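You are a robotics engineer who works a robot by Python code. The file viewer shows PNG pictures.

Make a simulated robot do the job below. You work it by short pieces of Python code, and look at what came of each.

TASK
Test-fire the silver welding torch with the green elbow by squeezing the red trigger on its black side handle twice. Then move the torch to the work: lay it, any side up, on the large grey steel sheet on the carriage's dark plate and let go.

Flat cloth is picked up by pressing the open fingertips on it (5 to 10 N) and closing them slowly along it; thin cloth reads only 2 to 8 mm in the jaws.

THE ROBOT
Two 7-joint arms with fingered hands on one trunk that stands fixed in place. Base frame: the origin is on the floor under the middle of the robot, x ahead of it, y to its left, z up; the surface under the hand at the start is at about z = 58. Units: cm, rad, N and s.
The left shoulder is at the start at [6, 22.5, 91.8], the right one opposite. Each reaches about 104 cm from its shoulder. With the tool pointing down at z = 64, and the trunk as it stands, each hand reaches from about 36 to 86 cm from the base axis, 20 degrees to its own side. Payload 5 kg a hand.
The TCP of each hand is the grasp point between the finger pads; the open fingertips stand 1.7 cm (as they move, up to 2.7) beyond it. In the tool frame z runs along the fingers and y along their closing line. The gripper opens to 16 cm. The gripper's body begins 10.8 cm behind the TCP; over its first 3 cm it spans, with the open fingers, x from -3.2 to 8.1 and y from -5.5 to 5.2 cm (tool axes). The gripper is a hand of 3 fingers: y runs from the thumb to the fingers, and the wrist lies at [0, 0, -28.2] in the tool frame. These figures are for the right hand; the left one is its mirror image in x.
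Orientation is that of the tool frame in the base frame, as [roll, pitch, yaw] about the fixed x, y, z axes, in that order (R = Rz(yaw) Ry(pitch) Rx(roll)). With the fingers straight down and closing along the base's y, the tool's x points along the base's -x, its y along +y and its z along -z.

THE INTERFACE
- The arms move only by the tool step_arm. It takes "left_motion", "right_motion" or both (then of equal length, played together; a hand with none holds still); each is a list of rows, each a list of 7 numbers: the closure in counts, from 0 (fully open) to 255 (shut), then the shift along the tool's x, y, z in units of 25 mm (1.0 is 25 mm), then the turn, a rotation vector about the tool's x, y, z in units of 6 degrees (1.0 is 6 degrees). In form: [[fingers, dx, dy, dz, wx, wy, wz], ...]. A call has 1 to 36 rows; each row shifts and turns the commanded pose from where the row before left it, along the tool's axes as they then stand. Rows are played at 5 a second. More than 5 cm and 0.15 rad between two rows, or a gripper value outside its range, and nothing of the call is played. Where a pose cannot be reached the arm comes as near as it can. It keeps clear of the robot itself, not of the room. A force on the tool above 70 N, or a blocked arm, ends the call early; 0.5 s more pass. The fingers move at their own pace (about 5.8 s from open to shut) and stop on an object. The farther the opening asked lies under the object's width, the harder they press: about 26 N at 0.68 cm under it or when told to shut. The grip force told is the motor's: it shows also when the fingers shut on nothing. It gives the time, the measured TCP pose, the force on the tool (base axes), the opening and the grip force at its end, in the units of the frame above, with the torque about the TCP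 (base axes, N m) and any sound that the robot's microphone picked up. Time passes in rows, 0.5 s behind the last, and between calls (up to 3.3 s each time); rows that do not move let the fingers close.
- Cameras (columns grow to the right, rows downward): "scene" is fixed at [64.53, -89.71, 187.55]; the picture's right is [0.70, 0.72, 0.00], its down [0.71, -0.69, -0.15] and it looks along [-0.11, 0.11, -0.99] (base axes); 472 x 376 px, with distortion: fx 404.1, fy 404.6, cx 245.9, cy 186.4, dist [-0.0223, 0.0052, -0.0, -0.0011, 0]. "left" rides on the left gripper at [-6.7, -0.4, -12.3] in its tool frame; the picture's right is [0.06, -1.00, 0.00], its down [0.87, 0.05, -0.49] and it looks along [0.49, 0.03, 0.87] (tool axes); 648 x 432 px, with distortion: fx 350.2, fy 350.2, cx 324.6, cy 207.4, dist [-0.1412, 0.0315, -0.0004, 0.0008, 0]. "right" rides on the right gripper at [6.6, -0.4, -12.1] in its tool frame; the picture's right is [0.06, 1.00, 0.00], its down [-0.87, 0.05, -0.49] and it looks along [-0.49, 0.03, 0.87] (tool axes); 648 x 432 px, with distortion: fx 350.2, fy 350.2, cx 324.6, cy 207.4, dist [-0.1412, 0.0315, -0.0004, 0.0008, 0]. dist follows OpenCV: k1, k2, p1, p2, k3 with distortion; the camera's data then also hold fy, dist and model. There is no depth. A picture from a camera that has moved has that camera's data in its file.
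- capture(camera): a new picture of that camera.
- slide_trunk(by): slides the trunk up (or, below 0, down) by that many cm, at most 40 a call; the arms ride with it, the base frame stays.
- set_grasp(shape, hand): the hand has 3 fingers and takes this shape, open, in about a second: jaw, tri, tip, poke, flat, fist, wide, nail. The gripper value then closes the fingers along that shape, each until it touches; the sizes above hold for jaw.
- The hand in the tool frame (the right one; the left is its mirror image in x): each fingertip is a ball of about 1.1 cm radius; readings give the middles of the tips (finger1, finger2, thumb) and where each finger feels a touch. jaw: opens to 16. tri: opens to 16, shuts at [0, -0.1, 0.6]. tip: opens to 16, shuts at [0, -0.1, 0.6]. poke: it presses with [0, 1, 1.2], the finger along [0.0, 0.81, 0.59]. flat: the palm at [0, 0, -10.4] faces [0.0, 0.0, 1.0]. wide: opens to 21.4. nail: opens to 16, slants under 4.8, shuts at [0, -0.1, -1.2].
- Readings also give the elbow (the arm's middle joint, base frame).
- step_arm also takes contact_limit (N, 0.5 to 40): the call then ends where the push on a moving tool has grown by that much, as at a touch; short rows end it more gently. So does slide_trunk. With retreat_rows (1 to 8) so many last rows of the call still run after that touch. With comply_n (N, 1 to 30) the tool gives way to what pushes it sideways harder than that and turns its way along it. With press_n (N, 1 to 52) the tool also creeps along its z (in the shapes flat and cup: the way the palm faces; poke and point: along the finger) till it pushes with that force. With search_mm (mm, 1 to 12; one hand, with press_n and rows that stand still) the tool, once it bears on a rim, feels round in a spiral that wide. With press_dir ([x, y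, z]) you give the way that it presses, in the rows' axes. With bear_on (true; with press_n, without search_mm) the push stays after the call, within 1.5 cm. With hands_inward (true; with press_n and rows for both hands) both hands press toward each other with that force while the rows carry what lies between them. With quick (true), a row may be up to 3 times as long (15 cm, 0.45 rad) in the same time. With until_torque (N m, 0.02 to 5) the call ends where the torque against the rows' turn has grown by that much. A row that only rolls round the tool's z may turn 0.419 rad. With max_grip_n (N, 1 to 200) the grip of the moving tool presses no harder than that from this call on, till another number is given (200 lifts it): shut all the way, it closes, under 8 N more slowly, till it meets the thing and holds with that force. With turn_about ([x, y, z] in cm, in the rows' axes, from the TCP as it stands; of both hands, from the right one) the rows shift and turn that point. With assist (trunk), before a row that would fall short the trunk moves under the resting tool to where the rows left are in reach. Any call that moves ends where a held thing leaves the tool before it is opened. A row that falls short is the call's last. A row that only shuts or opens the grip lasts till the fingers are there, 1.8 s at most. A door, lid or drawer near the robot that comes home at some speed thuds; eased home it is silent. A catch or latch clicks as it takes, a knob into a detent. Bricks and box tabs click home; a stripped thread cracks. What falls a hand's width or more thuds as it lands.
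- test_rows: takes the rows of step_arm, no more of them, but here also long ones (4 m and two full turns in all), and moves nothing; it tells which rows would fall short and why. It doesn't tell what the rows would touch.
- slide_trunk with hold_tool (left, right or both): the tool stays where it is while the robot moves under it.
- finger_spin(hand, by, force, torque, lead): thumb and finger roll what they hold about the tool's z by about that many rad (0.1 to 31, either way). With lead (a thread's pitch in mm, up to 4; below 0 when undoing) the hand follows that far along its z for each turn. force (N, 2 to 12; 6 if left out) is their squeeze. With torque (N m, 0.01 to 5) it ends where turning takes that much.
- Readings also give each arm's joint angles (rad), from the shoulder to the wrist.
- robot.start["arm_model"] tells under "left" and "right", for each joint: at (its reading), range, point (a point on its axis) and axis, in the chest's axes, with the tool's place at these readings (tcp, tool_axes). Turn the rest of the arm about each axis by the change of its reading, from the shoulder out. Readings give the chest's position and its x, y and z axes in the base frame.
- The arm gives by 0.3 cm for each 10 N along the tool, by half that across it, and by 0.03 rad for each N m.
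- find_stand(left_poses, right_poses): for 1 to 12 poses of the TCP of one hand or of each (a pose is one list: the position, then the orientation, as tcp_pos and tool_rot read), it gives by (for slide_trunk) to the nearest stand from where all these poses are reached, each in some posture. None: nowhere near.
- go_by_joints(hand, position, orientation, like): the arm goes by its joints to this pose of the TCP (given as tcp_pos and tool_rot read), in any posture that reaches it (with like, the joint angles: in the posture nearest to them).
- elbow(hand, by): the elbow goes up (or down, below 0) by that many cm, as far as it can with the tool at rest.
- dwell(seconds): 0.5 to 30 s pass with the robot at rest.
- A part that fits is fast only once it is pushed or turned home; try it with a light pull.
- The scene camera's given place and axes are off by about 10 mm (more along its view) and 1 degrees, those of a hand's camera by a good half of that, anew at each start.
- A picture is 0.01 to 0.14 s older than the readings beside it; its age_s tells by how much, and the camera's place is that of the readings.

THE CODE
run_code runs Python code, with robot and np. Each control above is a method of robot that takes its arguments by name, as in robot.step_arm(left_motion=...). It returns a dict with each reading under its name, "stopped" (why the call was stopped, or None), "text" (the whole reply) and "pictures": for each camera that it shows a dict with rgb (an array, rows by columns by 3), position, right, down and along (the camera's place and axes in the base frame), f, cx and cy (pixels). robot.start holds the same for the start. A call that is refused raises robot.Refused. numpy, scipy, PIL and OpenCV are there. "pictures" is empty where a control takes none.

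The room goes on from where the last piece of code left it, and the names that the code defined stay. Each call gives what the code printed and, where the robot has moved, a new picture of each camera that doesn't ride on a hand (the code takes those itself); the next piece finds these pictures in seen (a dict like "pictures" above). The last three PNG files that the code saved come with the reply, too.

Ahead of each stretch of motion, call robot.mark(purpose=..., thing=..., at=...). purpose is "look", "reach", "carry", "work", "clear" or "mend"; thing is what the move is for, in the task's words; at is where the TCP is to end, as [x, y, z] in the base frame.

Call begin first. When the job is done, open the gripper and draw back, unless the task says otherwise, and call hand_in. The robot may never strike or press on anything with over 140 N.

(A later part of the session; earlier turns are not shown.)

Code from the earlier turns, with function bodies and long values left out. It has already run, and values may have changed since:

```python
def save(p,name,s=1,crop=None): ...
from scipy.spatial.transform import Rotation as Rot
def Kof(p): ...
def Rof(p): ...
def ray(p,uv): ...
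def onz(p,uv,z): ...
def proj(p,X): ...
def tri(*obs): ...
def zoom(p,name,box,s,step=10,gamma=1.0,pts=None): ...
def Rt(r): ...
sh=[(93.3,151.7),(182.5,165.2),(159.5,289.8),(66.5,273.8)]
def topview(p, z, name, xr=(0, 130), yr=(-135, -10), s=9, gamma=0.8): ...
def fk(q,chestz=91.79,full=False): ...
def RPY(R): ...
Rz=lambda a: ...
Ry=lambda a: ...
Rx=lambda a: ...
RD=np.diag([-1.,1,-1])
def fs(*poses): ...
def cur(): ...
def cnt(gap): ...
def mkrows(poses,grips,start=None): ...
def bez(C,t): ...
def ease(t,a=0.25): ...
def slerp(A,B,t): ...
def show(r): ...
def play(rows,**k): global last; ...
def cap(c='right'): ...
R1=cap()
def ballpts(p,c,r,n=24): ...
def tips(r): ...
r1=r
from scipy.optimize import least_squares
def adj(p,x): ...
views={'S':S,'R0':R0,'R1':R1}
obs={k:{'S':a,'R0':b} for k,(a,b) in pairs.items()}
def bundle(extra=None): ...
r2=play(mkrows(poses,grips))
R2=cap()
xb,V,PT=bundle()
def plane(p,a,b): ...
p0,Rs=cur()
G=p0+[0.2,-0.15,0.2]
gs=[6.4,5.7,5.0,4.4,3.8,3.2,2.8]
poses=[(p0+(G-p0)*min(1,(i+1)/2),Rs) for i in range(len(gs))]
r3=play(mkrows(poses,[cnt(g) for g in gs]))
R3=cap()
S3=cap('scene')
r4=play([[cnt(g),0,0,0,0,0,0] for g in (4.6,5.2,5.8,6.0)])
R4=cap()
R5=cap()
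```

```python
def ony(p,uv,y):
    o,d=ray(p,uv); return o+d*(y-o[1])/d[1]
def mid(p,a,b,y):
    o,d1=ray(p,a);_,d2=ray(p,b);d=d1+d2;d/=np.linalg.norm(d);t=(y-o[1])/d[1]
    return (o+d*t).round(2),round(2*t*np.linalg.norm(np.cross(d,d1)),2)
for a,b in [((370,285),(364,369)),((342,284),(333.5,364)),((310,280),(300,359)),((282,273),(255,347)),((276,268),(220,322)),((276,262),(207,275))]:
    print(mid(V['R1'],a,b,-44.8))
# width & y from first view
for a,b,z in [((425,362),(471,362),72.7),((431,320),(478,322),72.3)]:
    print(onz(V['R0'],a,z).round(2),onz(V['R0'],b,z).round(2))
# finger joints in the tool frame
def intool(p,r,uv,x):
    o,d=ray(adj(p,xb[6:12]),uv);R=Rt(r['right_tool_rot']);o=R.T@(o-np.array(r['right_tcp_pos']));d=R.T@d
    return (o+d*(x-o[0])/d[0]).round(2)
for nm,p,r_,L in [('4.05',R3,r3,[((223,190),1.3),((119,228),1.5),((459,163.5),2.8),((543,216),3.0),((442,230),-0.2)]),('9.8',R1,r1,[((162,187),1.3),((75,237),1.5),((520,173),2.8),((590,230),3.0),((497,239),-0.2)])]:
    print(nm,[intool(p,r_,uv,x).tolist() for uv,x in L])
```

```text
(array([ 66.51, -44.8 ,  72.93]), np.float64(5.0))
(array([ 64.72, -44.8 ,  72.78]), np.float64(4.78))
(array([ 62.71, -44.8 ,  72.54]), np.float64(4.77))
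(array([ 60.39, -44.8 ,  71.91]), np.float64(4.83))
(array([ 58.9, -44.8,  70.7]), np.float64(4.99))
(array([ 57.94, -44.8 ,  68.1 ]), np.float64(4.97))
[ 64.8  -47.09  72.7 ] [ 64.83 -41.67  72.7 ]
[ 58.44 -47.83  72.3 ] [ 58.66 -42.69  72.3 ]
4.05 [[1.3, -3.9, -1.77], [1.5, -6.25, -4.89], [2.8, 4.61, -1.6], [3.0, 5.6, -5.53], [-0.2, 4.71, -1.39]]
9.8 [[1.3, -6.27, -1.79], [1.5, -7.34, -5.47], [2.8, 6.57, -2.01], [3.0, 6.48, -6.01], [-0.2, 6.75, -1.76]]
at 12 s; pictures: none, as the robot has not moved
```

```python
YT=-44.75
def seg(a,b,r,n=None):
    a=np.array(a,float);b=np.array(b,float);n=n or max(2,int(np.linalg.norm(a-b)/0.4))
    return np.c_[np.linspace(a,b,n),np.full(n,r)]
el=[(64.3,72.75),(62.7,72.55),(60.4,71.9),(58.9,70.7),(57.9,68.1),(57.8,66.5)]
TOR={'elbow':np.vstack([seg((a[0],YT,a[1]),(b[0],YT,b[1]),2.42) for a,b in zip(el,el[1:])]+[[[66.1,YT+2.1*np.cos(t),72.9+2.1*np.sin(t),0.45] for t in np.linspace(0,6.28,30)]]),
'body':seg((52,YT,62),(82,YT,65.6),3.9),
'block':np.array([[x,y,66.0+(x-54.3)*0.11,0.4] for x in np.arange(48,61.6,0.5) for y in np.arange(YT-3.6,YT+3.7,0.6)]),
'handle':np.vstack([seg((65.65,-40,63.7),(65.65,-29,63.8),1.8),seg((62,-40.2,65.5),(67.5,-40.2,66.1),0.6)]),
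'disc':np.array([[65.65+3.6*np.cos(t),-28.8,63.8+3.6*np.sin(t),0.8] for t in np.linspace(0,6.28,40)]),
'trig':seg((63.1,-38.2,63.3),(63.1,-35.8,63.3),0.75),
'red':np.vstack([seg((52,-50.5,65),(60,-52,66),0.6),seg((60,-52,66),(68,-50,66.7),0.6),seg((68,-50,66.7),(69.4,-47.7,66.9),0.6)])}
def handpts(gap):
    h=gap/2+1.05;k=(gap-4)/5.8;out=[]
    for x,sg in ((1.5,1),(-1.5,1),(0,-1)):
        J=[(x,sg*h,0.55),(x,sg*(4.25+2.2*k),-1.7),(x,sg*(5.9+1.0*k),-5.4),(x,sg*4.0,-11)]
        out+=[seg(J[0],J[1],1.15),seg(J[1],J[2],1.3),seg(J[2],J[3],1.5)]
    out+=[np.array([[x,y,-11.9,1.5] for x in (-2,0,2) for y in (-4,-2,0,2,4)]),np.array([[6.6,-0.4,-12.3,2.0]])]
    return np.vstack(out)
def clear(p,R,gap):
    H=handpts(gap);W=H[:,:3]@R.T+p
    return {k:round(float((np.linalg.norm(W[:,None]-T[None,:,:3],axis=2)-H[:,3:4]-T[None,:,3]).min()),1) for k,T in TOR.items()}
LEAN=47
RG=Ry(-LEAN)@Rz(-180)@RD; GP=np.array([64.25,YT,70.4])
print(RG.round(2),clear(GP,RG,8),clear(GP,RG,3.5))
p0,Rs=cur()
PRE=np.array([61.0,YT,76.0])
C=[p0,[65,-35.5,73],[64,-35,82],[59.5,YT-0.5,82],PRE]
N=20
poses=[(p0,Rs)]*3;gaps=[4.7,5.3,5.9]
for i in range(N):
    t=ease((i+1)/N,0.2);s=ease((i+1-2)/(N-4),0.2)
    R=Ry(-(6.2+(LEAN-6.2)*s))@Rz(-90-90*s)@RD
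    poses.append((bez(C,t),R));gaps.append(min(9,5.9+0.5*(i+1)))
for (p,R),g in zip(poses,gaps): print(p.round(1),round(g,1),clear(p,R,g))
rows=mkrows(poses,[cnt(g) for g in gaps]);A=np.array(rows)
print(np.linalg.norm(A[:,1:4],axis=1).max()*2.5,np.linalg.norm(A[:,4:],axis=1).max()*np.radians(6))
print(robot.test_rows(right_motion=mkrows(poses+[(GP,RG)],[cnt(g) for g in gaps+[8]]))['text'])
```

```text
[[ 0.68  0.    0.73]
 [ 0.   -1.    0.  ]
 [ 0.73  0.   -0.68]] {'elbow': 1.7, 'body': 2.4, 'block': 1.8, 'handle': 2.5, 'disc': 9.1, 'trig': 5.2, 'red': 1.1} {'elbow': -0.3, 'body': 1.1, 'block': 1.5, 'handle': 2.8, 'disc': 10.6, 'trig': 6.0, 'red': 2.5}
[ 65.1 -36.5  63.7] 4.7 {'elbow': 2.9, 'body': 1.7, 'block': 2.9, 'handle': -0.1, 'disc': 4.1, 'trig': -0.4, 'red': 7.8}
[ 65.1 -36.5  63.7] 5.3 {'elbow': 2.9, 'body': 1.7, 'block': 2.9, 'handle': 0.2, 'disc': 4.1, 'trig': -0.1, 'red': 7.8}
[ 65.1 -36.5  63.7] 5.9 {'elbow': 2.9, 'body': 1.7, 'block': 2.9, 'handle': 0.5, 'disc': 4.2, 'trig': 0.2, 'red': 7.9}
[ 65.1 -36.5  64. ] 6.4 {'elbow': 3.0, 'body': 1.7, 'block': 3.0, 'handle': 0.7, 'disc': 4.2, 'trig': 0.3, 'red': 7.9}
[ 65.  -36.4  64.8] 6.9 {'elbow': 3.5, 'body': 1.9, 'block': 3.1, 'handle': 1.1, 'disc': 4.2, 'trig': 0.6, 'red': 8.0}
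[ 65.  -36.2  66.3] 7.4 {'elbow': 4.1, 'body': 2.2, 'block': 3.4, 'handle': 1.5, 'disc': 4.2, 'trig': 1.4, 'red': 8.1}
[ 64.9 -36.1  68.2] 7.9 {'elbow': 4.4, 'body': 2.9, 'block': 3.9, 'handle': 2.2, 'disc': 4.9, 'trig': 2.9, 'red': 8.1}
[ 64.8 -36.1  70.4] 8.4 {'elbow': 3.8, 'body': 4.0, 'block': 4.8, 'handle': 3.7, 'disc': 5.7, 'trig': 4.6, 'red': 8.3}
[ 64.5 -36.2  72.4] 8.9 {'elbow': 3.1, 'body': 5.4, 'block': 6.1, 'handle': 5.5, 'disc': 6.1, 'trig': 6.3, 'red': 8.7}
[ 64.2 -36.5  74.2] 9 {'elbow': 2.3, 'body': 6.8, 'block': 7.3, 'handle': 7.2, 'disc': 6.7, 'trig': 7.8, 'red': 9.4}
[ 63.9 -37.   75.8] 9 {'elbow': 2.0, 'body': 8.1, 'block': 8.4, 'handle': 8.6, 'disc': 7.6, 'trig': 9.1, 'red': 10.1}
[ 63.5 -37.6  77.1] 9 {'elbow': 2.1, 'body': 9.3, 'block': 9.3, 'handle': 9.7, 'disc': 8.5, 'trig': 10.3, 'red': 10.9}
[ 63.  -38.4  78.2] 9 {'elbow': 2.6, 'body': 10.3, 'block': 9.9, 'handle': 10.4, 'disc': 9.5, 'trig': 11.3, 'red': 11.6}
[ 62.5 -39.3  79. ] 9 {'elbow': 3.3, 'body': 11.0, 'block': 10.4, 'handle': 11.0, 'disc': 10.4, 'trig': 12.1, 'red': 12.2}
[ 62.  -40.3  79.5] 9 {'elbow': 3.7, 'body': 11.4, 'block': 10.6, 'handle': 11.3, 'disc': 11.2, 'trig': 12.7, 'red': 12.6}
[ 61.6 -41.4  79.7] 9 {'elbow': 4.0, 'body': 11.5, 'block': 10.7, 'handle': 11.4, 'disc': 11.9, 'trig': 13.1, 'red': 12.3}
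[ 61.2 -42.4  79.6] 9 {'elbow': 4.1, 'body': 11.3, 'block': 10.6, 'handle': 11.4, 'disc': 12.4, 'trig': 13.2, 'red': 11.7}
[ 60.9 -43.4  79.2] 9 {'elbow': 4.0, 'body': 10.8, 'block': 10.1, 'handle': 11.2, 'disc': 12.8, 'trig': 13.1, 'red': 10.8}
[ 60.7 -44.2  78.4] 9 {'elbow': 3.7, 'body': 10.0, 'block': 9.1, 'handle': 10.6, 'disc': 12.9, 'trig': 12.7, 'red': 9.6}
[ 60.7 -44.6  77.5] 9 {'elbow': 3.2, 'body': 9.1, 'block': 8.0, 'handle': 9.9, 'disc': 12.7, 'trig': 12.0, 'red': 8.4}
[ 60.8 -44.8  76.7] 9 {'elbow': 2.9, 'body': 8.3, 'block': 7.2, 'handle': 9.2, 'disc': 12.3, 'trig': 11.3, 'red': 7.5}
[ 61.  -44.8  76.2] 9 {'elbow': 2.6, 'body': 7.8, 'block': 6.7, 'handle': 8.6, 'disc': 11.9, 'trig': 10.8, 'red': 7.0}
[ 61.  -44.8  76. ] 9 {'elbow': 2.5, 'body': 7.7, 'block': 6.5, 'handle': 8.4, 'disc': 11.8, 'trig': 10.6, 'red': 6.8}
2.1522938735882016 0.1347252628324516
every row is in reach
right fingertips at the last pose, as now bent (base frame): [[65.7, -47.7, 71.3], [63.7, -47.7, 69.1], [64.6, -41.6, 70.3]]
at 12 s; pictures: scene
```

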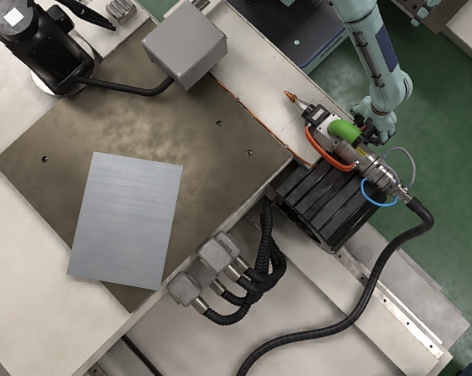

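```python
SH=np.array([onz(V['S'],uv,59.3) for uv in sh]);SC=SH.mean(0);print(SH.round(1),SC)
ul=(SH[2]-SH[1]+SH[3]-SH[0]);ul/=np.linalg.norm(ul);vl=np.cross([0,0,1],ul);print(np.degrees(np.arctan2(ul[1],ul[0])))
for a,b,yaw,lean in [(-1,0,-53,40),(-3,-2,-53,40),(-4,-3,-53,40),(-5,-3,-53,40),(-3,-2,-60,40),(-3,-2,-53,45)]:
    T=SC+a*ul+b*vl;T[2]=70.5;RP=Rz(yaw)@Ry(-lean)@Rz(-180)@RD
    ps=[poses[10],(PRE,RG),(GP,RG),(GP+[0,0,12],RG),(np.array([55,-82,84]),Rz(-28)@RG),(T+[0,0,11],RP),(T,RP)]
    print(a,b,yaw,lean,T.round(1),robot.test_rows(right_motion=mkrows(ps,[100]*len(ps)))['text'].split('right fingertips')[0])
```

```text
[[   7.2 -103.5   59.3]
 [  31.   -85.9   59.3]
 [  54.5 -118.    59.3]
 [  30.5 -135.4   59.3]] [  30.81905565 -110.70411005   59.3       ]
-53.825429732679495
-1 0 -53 40 [  30.2 -109.9   70.5] every row is in reach

-3 -2 -53 40 [  27.4 -109.5   70.5] every row is in reach

-4 -3 -53 40 [  26.  -109.2   70.5] every row is in reach

-5 -3 -53 40 [  25.4 -108.4   70.5] every row is in reach

-3 -2 -60 40 [  27.4 -109.5   70.5] every row is in reach

-3 -2 -53 45 [  27.4 -109.5   70.5] every row is in reach
at 12 s; pictures: scene
```

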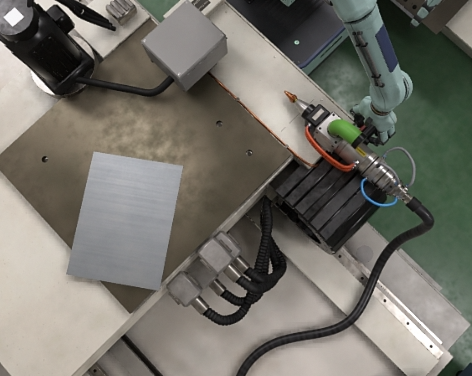

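```python
robot.mark(purpose="reach",thing="welding torch, by its green elbow",at=PRE.tolist())
r6=play(rows)
R6=cap();S6=cap('scene');save(R6,'r6.png',2)
```

```text
t: 18.3
right_tcp_pos: [61.08, -44.76, 76.33]
right_tool_rot: [-3.139, -0.82, 0.0]
right_force: [0.0, 0.2, -0.1]
right_moment: [0.0, -0.02, -0.01]
right_finger_gap: 8.82
right_grasp_force: 0.1
right_shape: jaw
right_fingertips: [[1.48, 5.45, 0.66], [-1.49, 5.43, 0.67], [-0.02, -5.69, 0.5]]
right_joint angles: [0.892, 0.323, 0.431, 2.21, -0.138, -0.264, 1.161]
right_elbow: [17.32, -46.01, 122.48]
right joints allow a turn about the tool's z of: [3.316, -6.283]
trunk travel left (down, up): [-30.6, 28.4]
chest position: [-0.03, 0.09, 91.76]
at 18 s; pictures: scene, r6.png
```

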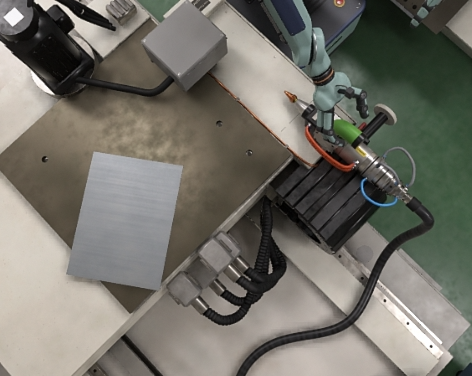

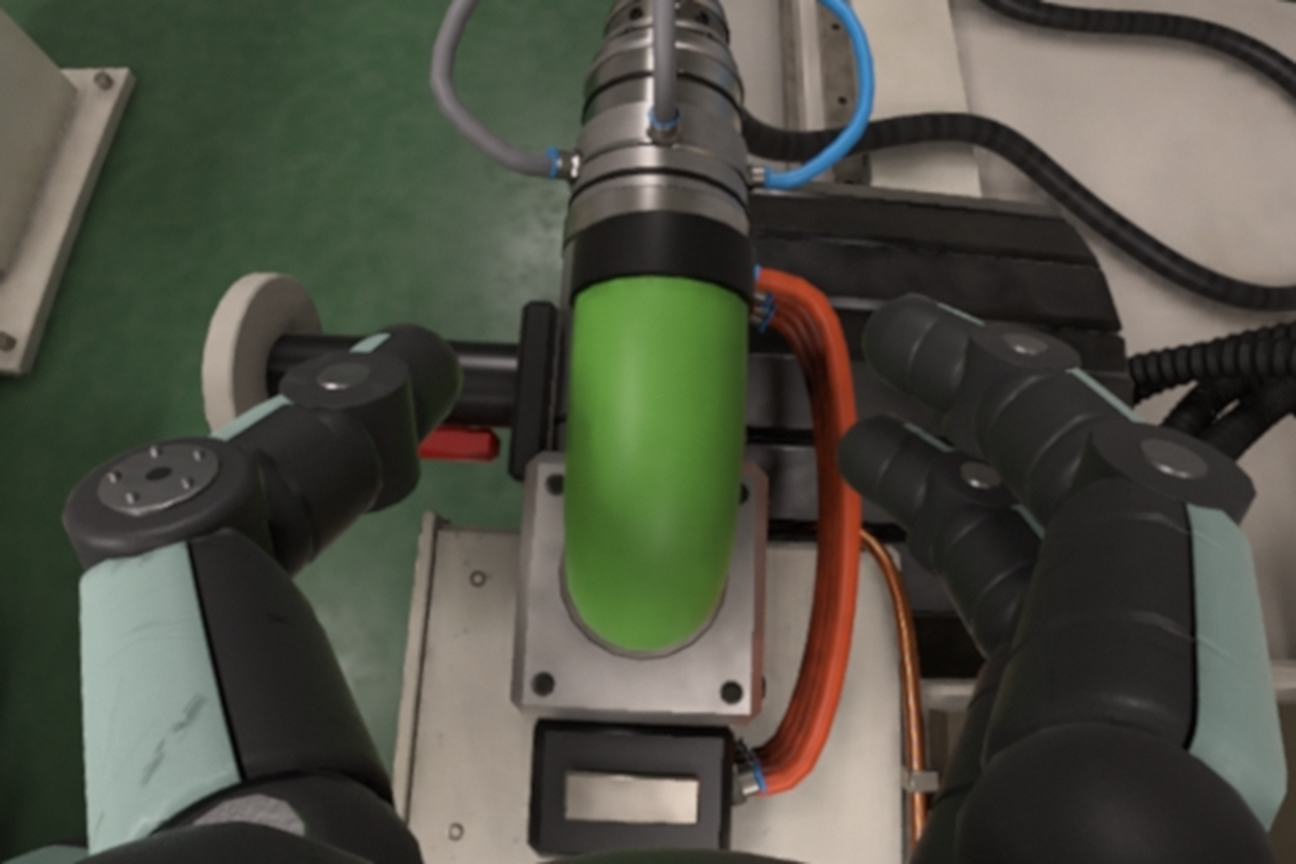

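```python
A6=adj(R6,xb[6:12])
for k in ('scrA','scrB','scrC','scrD','blue1','rivet2'): print(k,(proj(A6,PT[k])[0]*2+0.5).round(0))
print(onz(A6,(285,148),72.8),onz(A6,(375,152),72.8),onz(A6,(331,106),75.4),onz(A6,(331,138),75.2))
```

```text
scrA [730. 692.]
scrB [544. 686.]
scrC [735. 494.]
scrD [557. 484.]
blue1 [758. 177.]
rivet2 [480. 580.]
[ 65.02859071 -42.21333909  72.8       ] [ 65.11907447 -47.24689107  72.8       ] [ 66.20911985 -44.57164677  75.4       ] [ 64.51214269 -44.64964444  75.2       ]
at 18 s; pictures: none, as the robot has not moved
```

```python
p0,Rs=cur();GP=np.array([64.15,-44.73,70.45]);N=7
robot.mark(purpose="reach",thing="welding torch, by its green elbow",at=GP.tolist())
poses=[(p0+(GP-p0)*ease((i+1)/N,0.35),RG) for i in range(N)];gaps=[8.8-2.3*(i+1)/N for i in range(N)]
for g in (5.9,5.3,4.7,4.1,3.5,0): poses.append((GP,RG));gaps.append(g)
r7=play(mkrows(poses,[cnt(g) for g in gaps]))
R7=cap();S7=cap('scene');save(R7,'r7.png',2)
zoom(S7,'c.png',(275,70,425,220),7,gamma=0.8)
```

```text
t: 24.4
right_tcp_pos: [64.17, -44.61, 69.96]
right_tool_rot: [3.136, -0.822, -0.004]
right_force: [1.5, 3.1, 0.1]
right_mean force: [0.31, 0.4, -0.11]
right_moment: [-0.08, 0.07, -0.21]
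right_finger_gap: 1.38
right_grasp_force: 26.1
right_shape: jaw
right_fingertips: [[1.54, 2.43, 0.61], [-1.51, 0.15, 0.29], [0.0, -1.4, 0.37]]
right_touch: [[1.91, 2.05, 0.21], [-1.26, 2.32, -2.99], [0.29, -1.82, -2.24]]
right_joint angles: [0.778, 0.501, 0.314, 2.135, -0.033, -0.393, 1.1]
right_elbow: [22.94, -48.01, 118.28]
right joints allow a turn about the tool's z of: [3.491, -6.283]
trunk travel left (down, up): [-30.6, 28.4]
chest position: [0.0, 0.09, 91.75]
at 24 s; pictures: scene, r7.png, c.png
```

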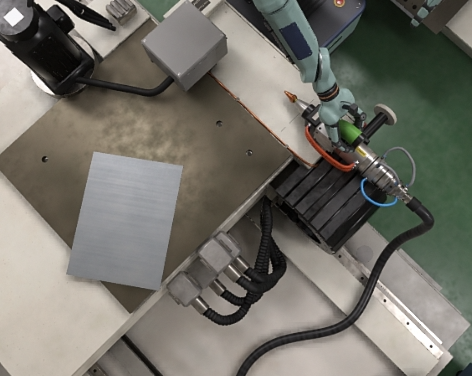

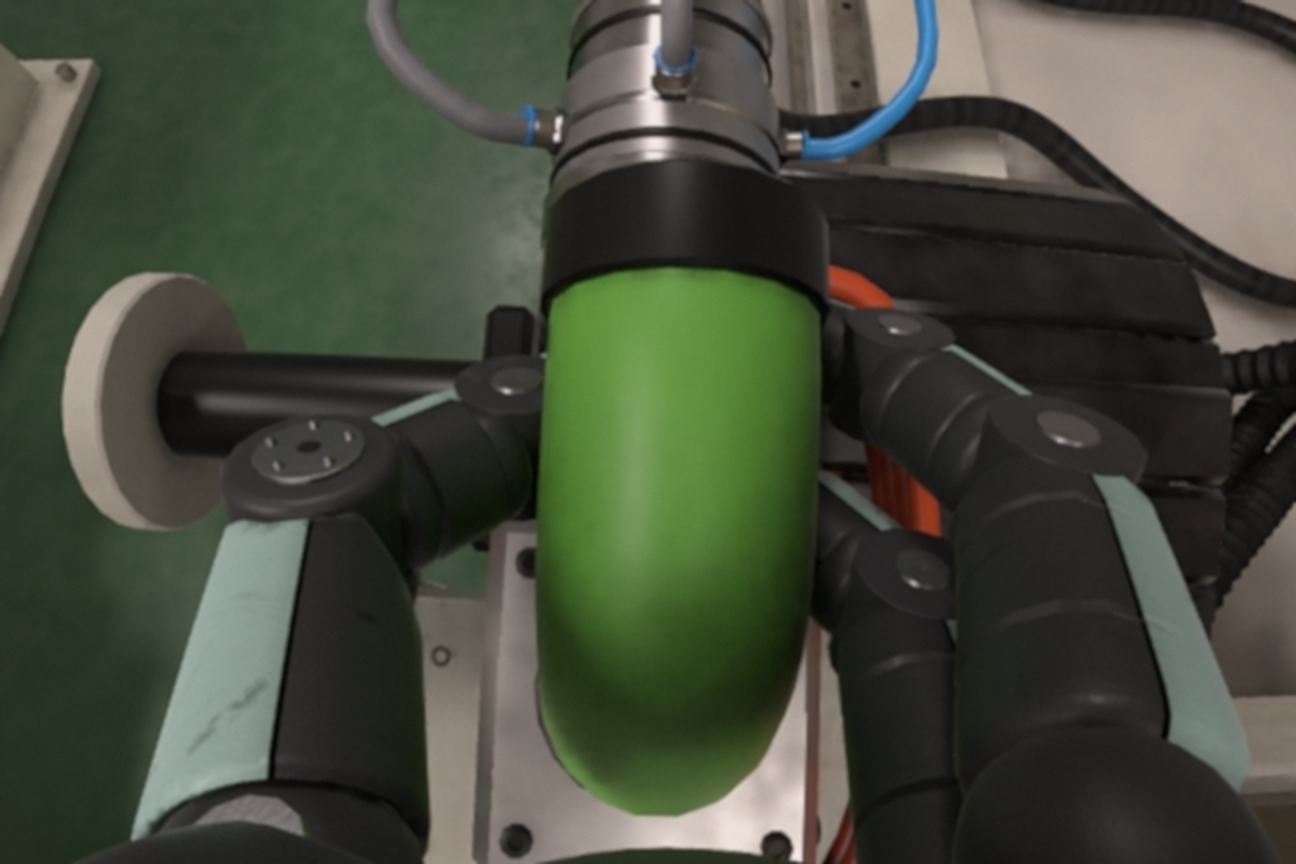

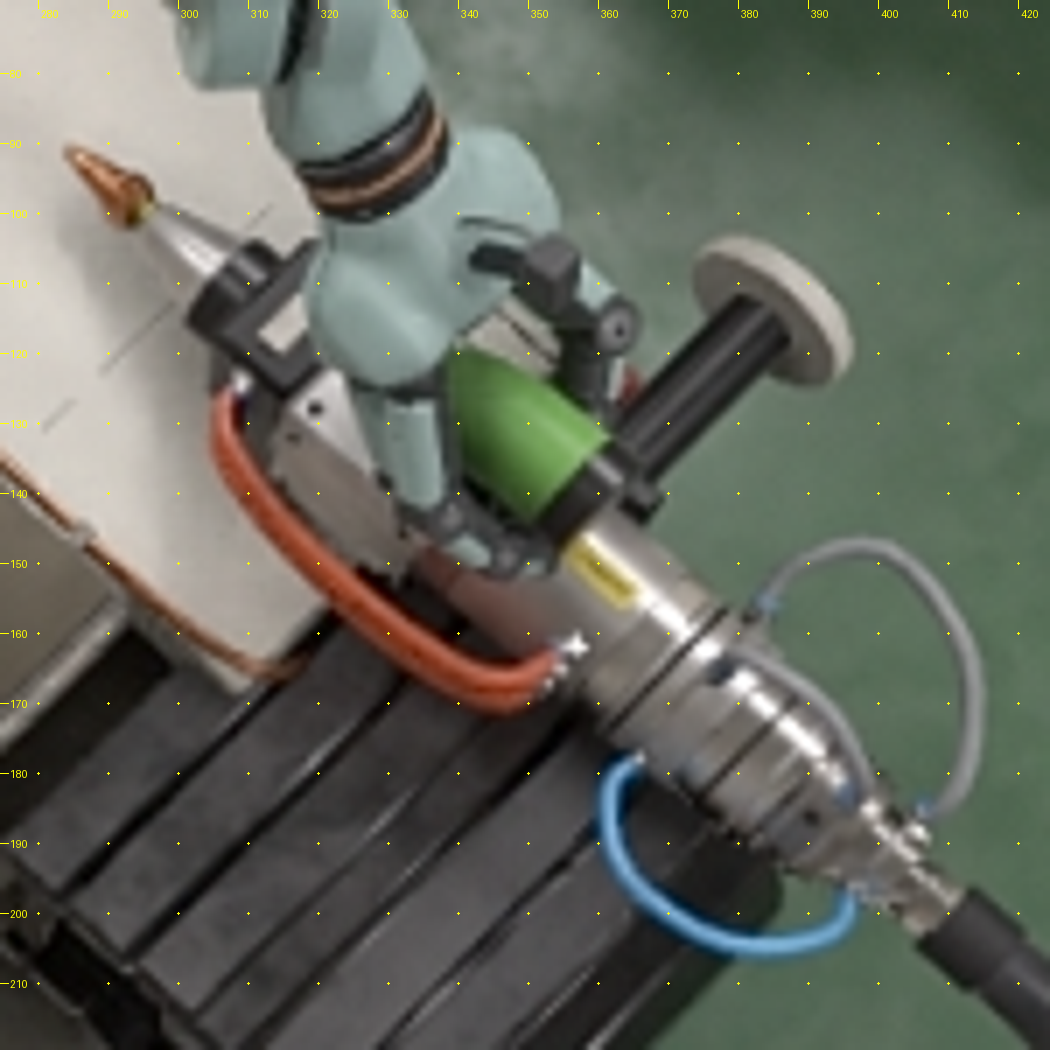

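```python
p0,Rs=cur();N=7;T=p0+[0,0,5]
robot.mark(purpose="carry",thing="welding torch",at=T.tolist())
poses=[(p0+(T-p0)*ease((i+1)/N,0.4),Rs) for i in range(N)]
r8=play(mkrows(poses,[255]*N))
R8=cap();S8=cap('scene');save(R8,'r8.png',2)
zoom(S8,'c.png',(230,50,472,376),4,step=20,gamma=0.8)
```

```text
t: 26.4
right_tcp_pos: [64.11, -44.92, 74.92]
right_tool_rot: [3.141, -0.82, -0.007]
right_force: [-0.5, -0.9, -36.1]
right_moment: [0.02, 0.04, -0.11]
right_finger_gap: 1.11
right_grasp_force: 25.6
right_shape: jaw
right_fingertips: [[1.57, 2.51, 0.69], [-1.47, 0.13, 0.22], [-0.08, -1.16, 0.18]]
right_touch: [[1.89, 1.98, 0.42], [-1.27, 2.51, -3.48], [0.34, -1.65, -2.18]]
right_joint angles: [0.778, 0.386, 0.344, 2.135, -0.045, -0.265, 1.096]
right_elbow: [19.85, -45.9, 121.29]
right joints allow a turn about the tool's z of: [3.316, -6.283]
trunk travel left (down, up): [-30.6, 28.4]
chest position: [0.19, -0.05, 91.76]
at 27 s; pictures: scene, r8.png, c.png
```

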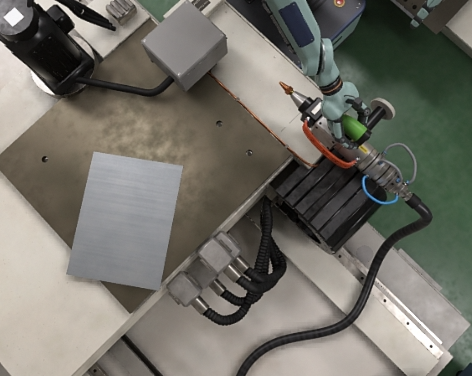

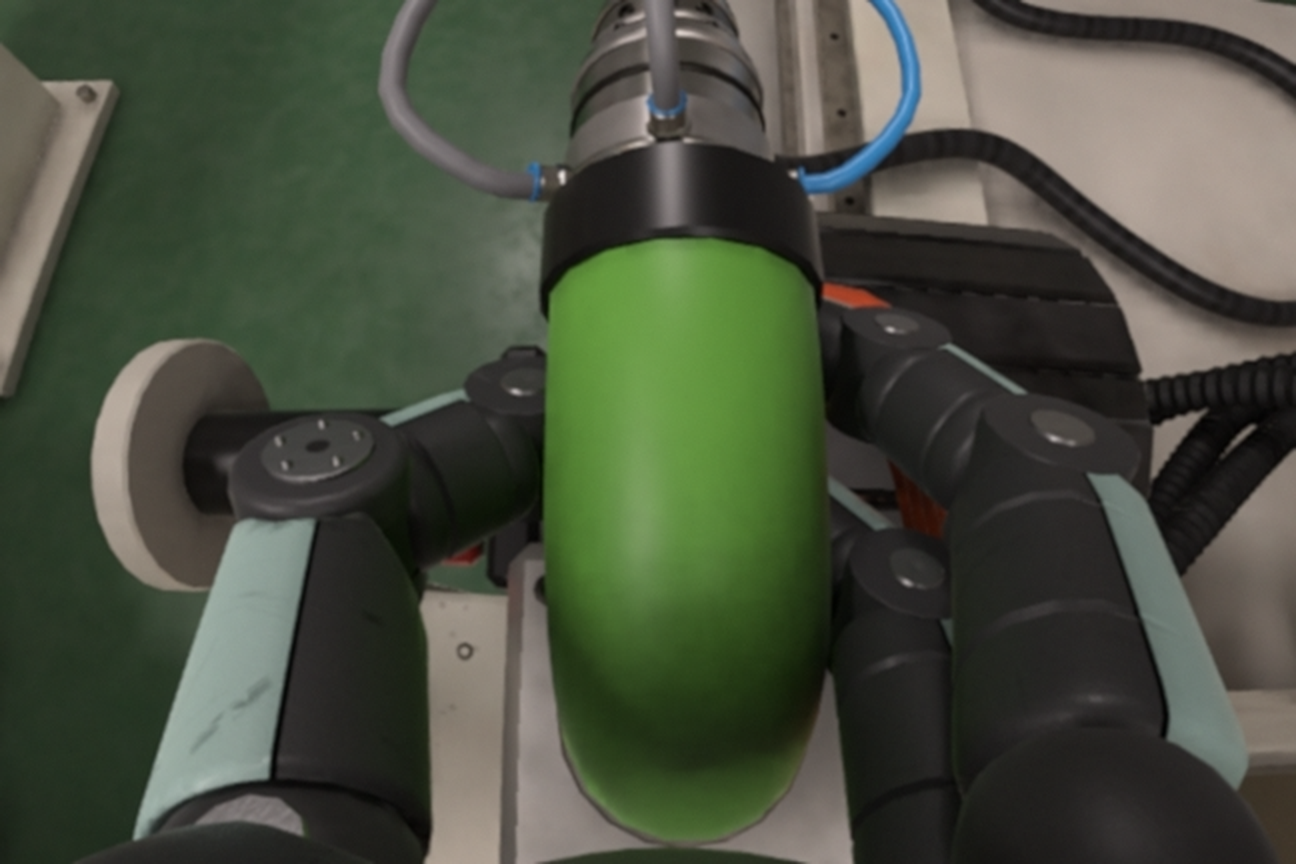

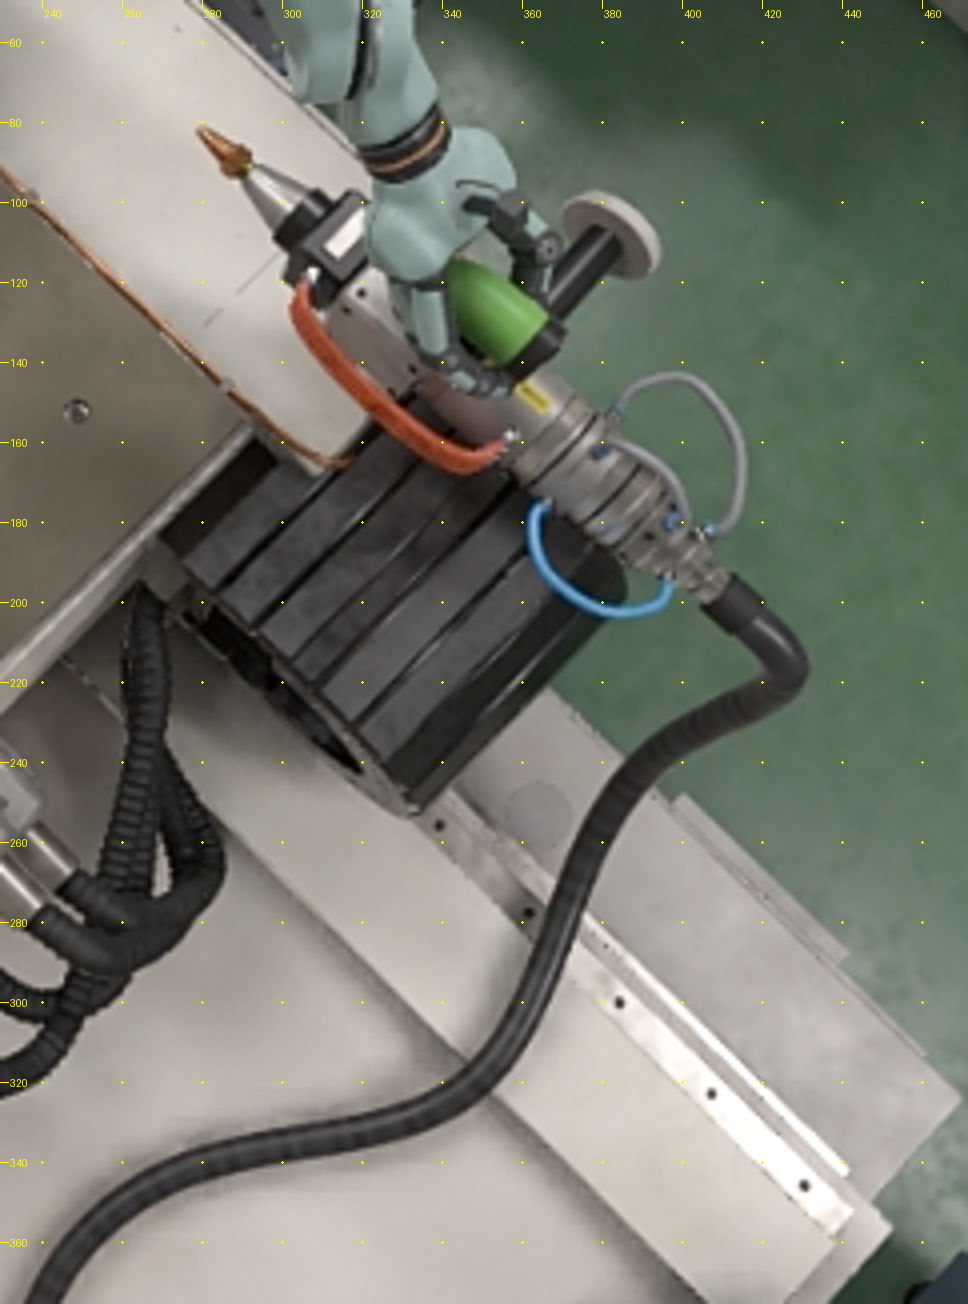

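```python
# torch frame: origin on its axis at the handle, x toward the tail, z toward the elbow
RT0=Ry(-6.7);O0=np.array([65.6,-44.77,63.6])
TP={k:RT0.T@(PT[k]-O0) for k in ('tip','scrA','scrB','scrC','scrD','blue1','fit','disc','label','ylabel')}
for k,(a,b) in {'topfit':((377.3,165.3),(331.5,60)),'greyfit':((384,155.5),(277,81))}.items():
    X,e=tri((V['S'],a),(A6,b));print(k,X,e);TP[k]=RT0.T@(X-O0)
TP['tail']=RT0.T@(ony(V['S'],(409.5,200),-44.77)-O0)
print({k:v.round(1).tolist() for k,v in TP.items()})
def tpose(ob,x0):
    def res(x):
        R=Rot.from_euler('xyz',x[3:],degrees=True).as_matrix()
        return np.concatenate([(proj(p,x[:3]+R@TP[k])[0]-uv)/w for p,k,uv,w in ob])
    s=least_squares(res,x0,loss='soft_l1');print(s.x.round(1),s.fun.round(1));return s.x
A8=adj(R8,xb[6:12]);SS=V['S']
x8=tpose([(SS,'tip',(278.7,81.5),1),(SS,'scrA',(319.5,122.7),1),(SS,'blue1',(366,175),1),(SS,'fit',(357,158.5),1),(SS,'disc',(382.5,108),1),(SS,'topfit',(379.5,162.5),1),(SS,'tail',(408.5,197),1),
 (A8,'topfit',(333,54),2),(A8,'greyfit',(267.5,90.5),2),(A8,'blue1',(393,90),3)],np.r_[O0+[0,0,5],0,5,0])
print(robot.capture(camera='right')['text'])
```

```text
topfit [ 74.8  -44.72  68.74] [0.04, 0.04]
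greyfit [ 74.32 -40.28  66.5 ] [0.11, 0.11]
{'tip': [-29.1, -0.0, 0.0], 'scrA': [-10.9, -3.1, 4.0], 'scrB': [-10.9, 3.0, 4.1], 'scrC': [-4.3, -3.0, 3.9], 'scrD': [-4.3, 3.1, 3.9], 'blue1': [9.5, -4.2, 0.8], 'fit': [4.2, -2.9, 2.8], 'disc': [0.0, 15.9, 0.4], 'label': [-14.6, -0.0, 3.7], 'ylabel': [2.2, 0.0, 3.4], 'topfit': [9.7, 0.1, 4.0], 'greyfit': [9.0, 4.5, 1.9], 'tail': [23.7, 0.0, -0.1]}
[ 64.6 -45.8  68.5  -4.1   2.5   2.8] [-0.  -0.1  0.6  0.5  0.1 -0.4  0.6 -0.4 -0.2 -0.   0.2  0.1  0.5  0.
  0.4  0.6 -0.3 -0.1  0.8  0.1]
taken
at 27 s; pictures: none, as the robot has not moved
```

```python
p0,Rs=cur();off=x8[:3]-p0;dyaw=-56
OT=SC-2.5*ul-3*vl;T=OT-Rz(dyaw)@off;T[2]=75.0
C=[p0,[64,-50,84],[63,-85,79],[45,-106,82],[T[0]+2,T[1],80],T]
tt=np.linspace(0,1,400);B=np.array([bez(C,t) for t in tt]);L=np.r_[0,np.cumsum(np.linalg.norm(np.diff(B,axis=0),axis=1))];print(L[-1])
N=36;poses=[]
for i in range(N):
    s=ease((i+1)/N,0.3);p=bez(C,np.interp(s*L[-1],L,tt));a=dyaw*np.interp(s,[0,0.05,0.3,0.6,0.95,1],[0,0.01,0.22,0.53,0.98,1])
    poses.append((p,Rz(a)@Rs))
    if i%3==2: print(p.round(1),round(a),'tail',(p+Rz(a)@(off+[29,1.5,-1])).round(0),'tip',(p+Rz(a)@(off+[-29,-1.5,1])).round(0))
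rows=mkrows(poses,[255]*N);A=np.array(rows)
print(np.linalg.norm(A[:,1:4],axis=1).max()*2.5,np.linalg.norm(A[:,4:],axis=1).max()*np.radians(6))
print(robot.test_rows(right_motion=rows)['text'])
```

```text
81.51531040777964
[ 64.1 -45.7  76. ] 0 tail [ 94. -45.  69.] tip [ 36. -48.  71.]
[ 63.9 -49.2  78. ] -1 tail [ 93. -49.  71.] tip [ 35. -51.  73.]
[ 63.1 -55.7  79.5] -5 tail [ 93. -58.  72.] tip [ 34. -55.  74.]
[ 61.3 -64.7  80.3] -11 tail [ 90. -69.  73.] tip [ 33. -62.  75.]
[ 58.5 -74.   80.7] -17 tail [ 87. -82.  73.] tip [ 31. -68.  75.]
[ 54.8 -83.   80.7] -24 tail [ 82. -94.  73.] tip [ 28. -74.  75.]
[ 50.  -91.4  80.6] -31 tail [  76. -106.   73.] tip [ 24. -79.  75.]
[ 44.  -99.   80.2] -40 tail [  67. -117.   73.] tip [ 21. -83.  75.]
[  37.2 -105.1   79.4] -48 tail [  57. -126.   72.] tip [ 16. -86.  74.]
[  31.5 -108.4   78. ] -54 tail [  49. -132.   71.] tip [ 13. -87.  73.]
[  28.1 -109.5   76.1] -56 tail [  45. -133.   69.] tip [ 10. -87.  71.]
[  27.4 -109.6   75. ] -56 tail [  44. -134.   68.] tip [  9. -87.  70.]
3.2345887959462765 0.049866550056981054
every row is in reach
right fingertips at the last pose, as now bent (base frame): [[26.2, -112.1, 76.0], [26.9, -108.8, 74.1], [28.5, -108.9, 75.2]]
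at 27 s; pictures: scene
```

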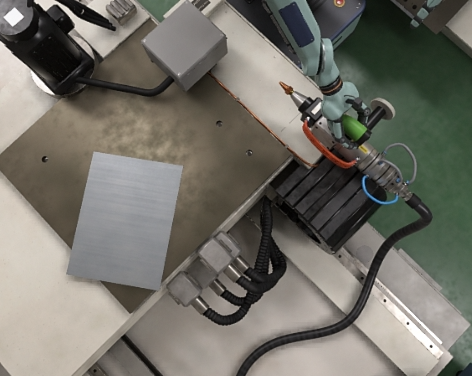

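```python
robot.mark(purpose="carry",thing="welding torch to the large grey steel sheet",at=T.tolist())
r9=play(rows)
R9=cap();S9=cap('scene');save(R9,'r9.png',2)
zoom(S9,'c.png',(20,90,260,376),5,step=20,gamma=0.8)
```

```text
t: 34.8
right_tcp_pos: [27.57, -109.48, 74.64]
right_tool_rot: [-3.133, -0.821, -0.989]
right_force: [1.4, 0.7, -33.9]
right_moment: [-0.09, -0.39, 0.67]
right_finger_gap: 1.14
right_grasp_force: 25.8
right_shape: jaw
right_fingertips: [[1.48, 2.41, 0.69], [-1.47, 0.2, 0.27], [0.09, -1.11, 0.21]]
right_touch: [[1.93, 1.84, 0.29], [-1.41, 2.82, -3.62], [0.53, -1.07, -0.74]]
right_joint angles: [1.681, 0.789, 0.581, 0.977, -0.236, 0.417, 0.958]
right_elbow: [4.78, -60.53, 105.57]
right joints allow a turn about the tool's z of: [2.793, -4.363]
trunk travel left (down, up): [-30.6, 28.4]
chest position: [0.1, -0.33, 91.72]
at 35 s; pictures: scene, r9.png, c.png
```

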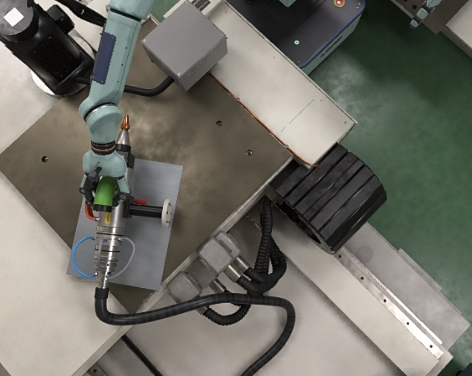

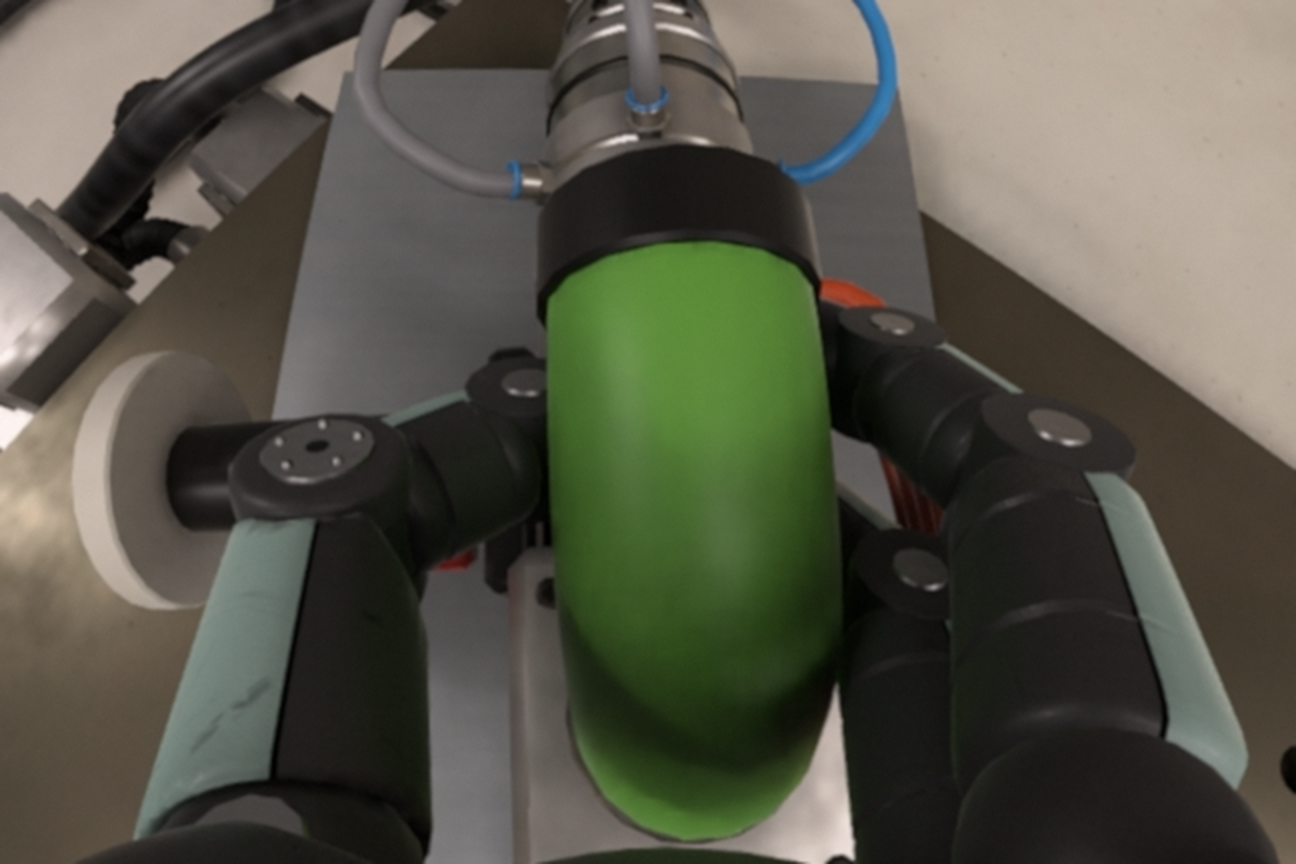

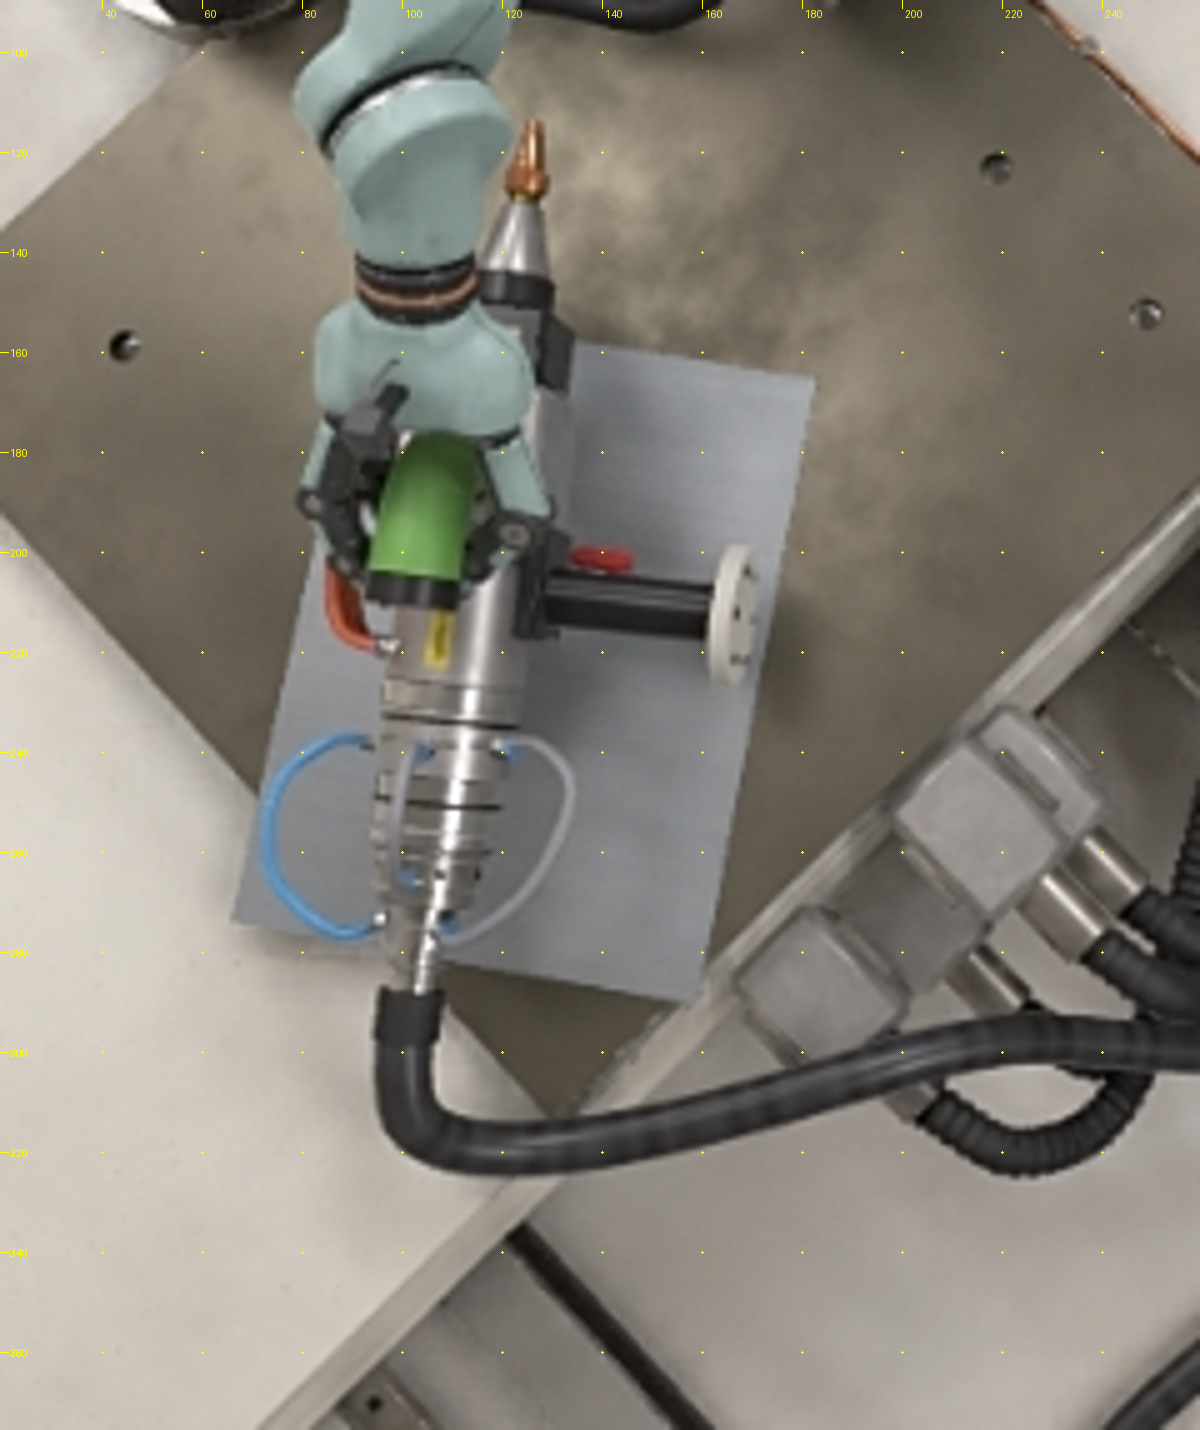

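```python
A9=adj(R9,xb[6:12])
x9=tpose([(SS,'tip',(126.3,113.7),1),(SS,'blue1',(93.5,238.5),1),(SS,'fit',(97,218.7),1),(SS,'disc',(166,212.3),1),(SS,'topfit',(104.7,239.5),1),(SS,'tail',(101.7,287.5),1),(SS,'greyfit',(121,239),1),
 (A9,'topfit',(323.5,51),2),(A9,'greyfit',(257.5,89.5),2)],np.r_[27,-110,68,0,3,-53])
print(tri((SS,sh[2]),(A9,(172.5,35.5))),tri((SS,sh[3]),(A9,(449,42.5))))
Rq=Rot.from_euler('xyz',x9[3:],degrees=True).as_matrix()
for k in ('tip','scrA','scrB','disc','tail'):
    X=x9[:3]+Rq@TP[k];print(k,X.round(1),round((X-SC)@ul,1),round((X-SC)@vl,1))
print((x9[:3]-SC)@ul,(x9[:3]-SC)@vl)
```

```text
[  27.7 -109.8   67.7    1.9    0.9  -50.6] [-0.2 -0.2 -0.6 -0.9 -0.   1.  -1.4  0.3 -2.2  0.4 -0.8  0.5 -0.3  0.
 -0.6  2.7 -2.4 -0.1]
(array([  54.45, -118.35,   59.78]), [0.45, 0.45]) (array([  30.37, -135.31,   60.32]), [0.46, 0.46])
tip [  9.3 -87.4  68.2] -31.5 -3.6
scrA [  18.4 -103.5   71.7] -13.1 -5.7
scrB [ 23.1 -99.6  72.1] -13.5 0.3
disc [ 40.1 -99.8  68.6] -3.4 13.9
tail [  42.8 -128.1   67.2] 21.1 -0.6
-2.5333963163603532 -1.9596564046639584
at 35 s; pictures: none, as the robot has not moved
```

```python
p0,Rs=cur();d=-1.9*vl+0.3*ul
poses=[(p0+d*ease((i+1)/6,0.3)+[0,0,-z],Rs) for i,z in enumerate([0.2,0.6,1.1,1.6,2.1,2.6,3.0,3.3]+list(np.arange(3.55,6.1,0.25)))]
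rows=mkrows(poses,[255]*len(poses))
t=robot.test_rows(right_motion=rows)['text'];print(t)
assert 'every row' in t
robot.mark(purpose="carry",thing="welding torch onto the large grey steel sheet",at=(p0+d+[0,0,-4.8]).tolist())
r10=play(rows,contact_limit=25)
R10=cap();S10=cap('scene');save(R10,'r10.png',2)
zoom(S10,'c.png',(20,90,260,376),5,step=20,gamma=0.8)
```

```text
every row is in reach
right fingertips at the last pose, as now bent (base frame): [[25.0, -113.4, 70.0], [25.5, -110.3, 68.1], [27.1, -110.3, 69.2]]
t: 38.7
right_tcp_pos: [26.01, -110.67, 71.09]
right_tool_rot: [3.132, -0.819, -0.987]
right_force: [-0.2, -0.9, -19.2]
right_moment: [-0.18, -0.06, 0.23]
right_finger_gap: 1.17
right_grasp_force: 26.1
right_shape: jaw
right_fingertips: [[1.42, 2.22, 0.55], [-1.5, 0.19, 0.18], [0.05, -1.0, 0.1]]
right_touch: [[2.0, 1.59, 0.04], [-1.48, 2.77, -3.78], [0.56, -1.65, -2.17]]
right_joint angles: [1.674, 0.871, 0.571, 0.901, -0.23, 0.412, 0.916]
right_elbow: [4.83, -61.5, 102.35]
right joints allow a turn about the tool's z of: [2.793, -4.363]
trunk travel left (down, up): [-30.6, 28.4]
chest position: [0.01, -0.11, 91.78]
stopped in row 16 (right hand): the force on the tool changed by as much as was asked; the commanded pose now lies on the row's line, as far along as the tool got
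at 39 s; pictures: scene, r10.png, c.png
```

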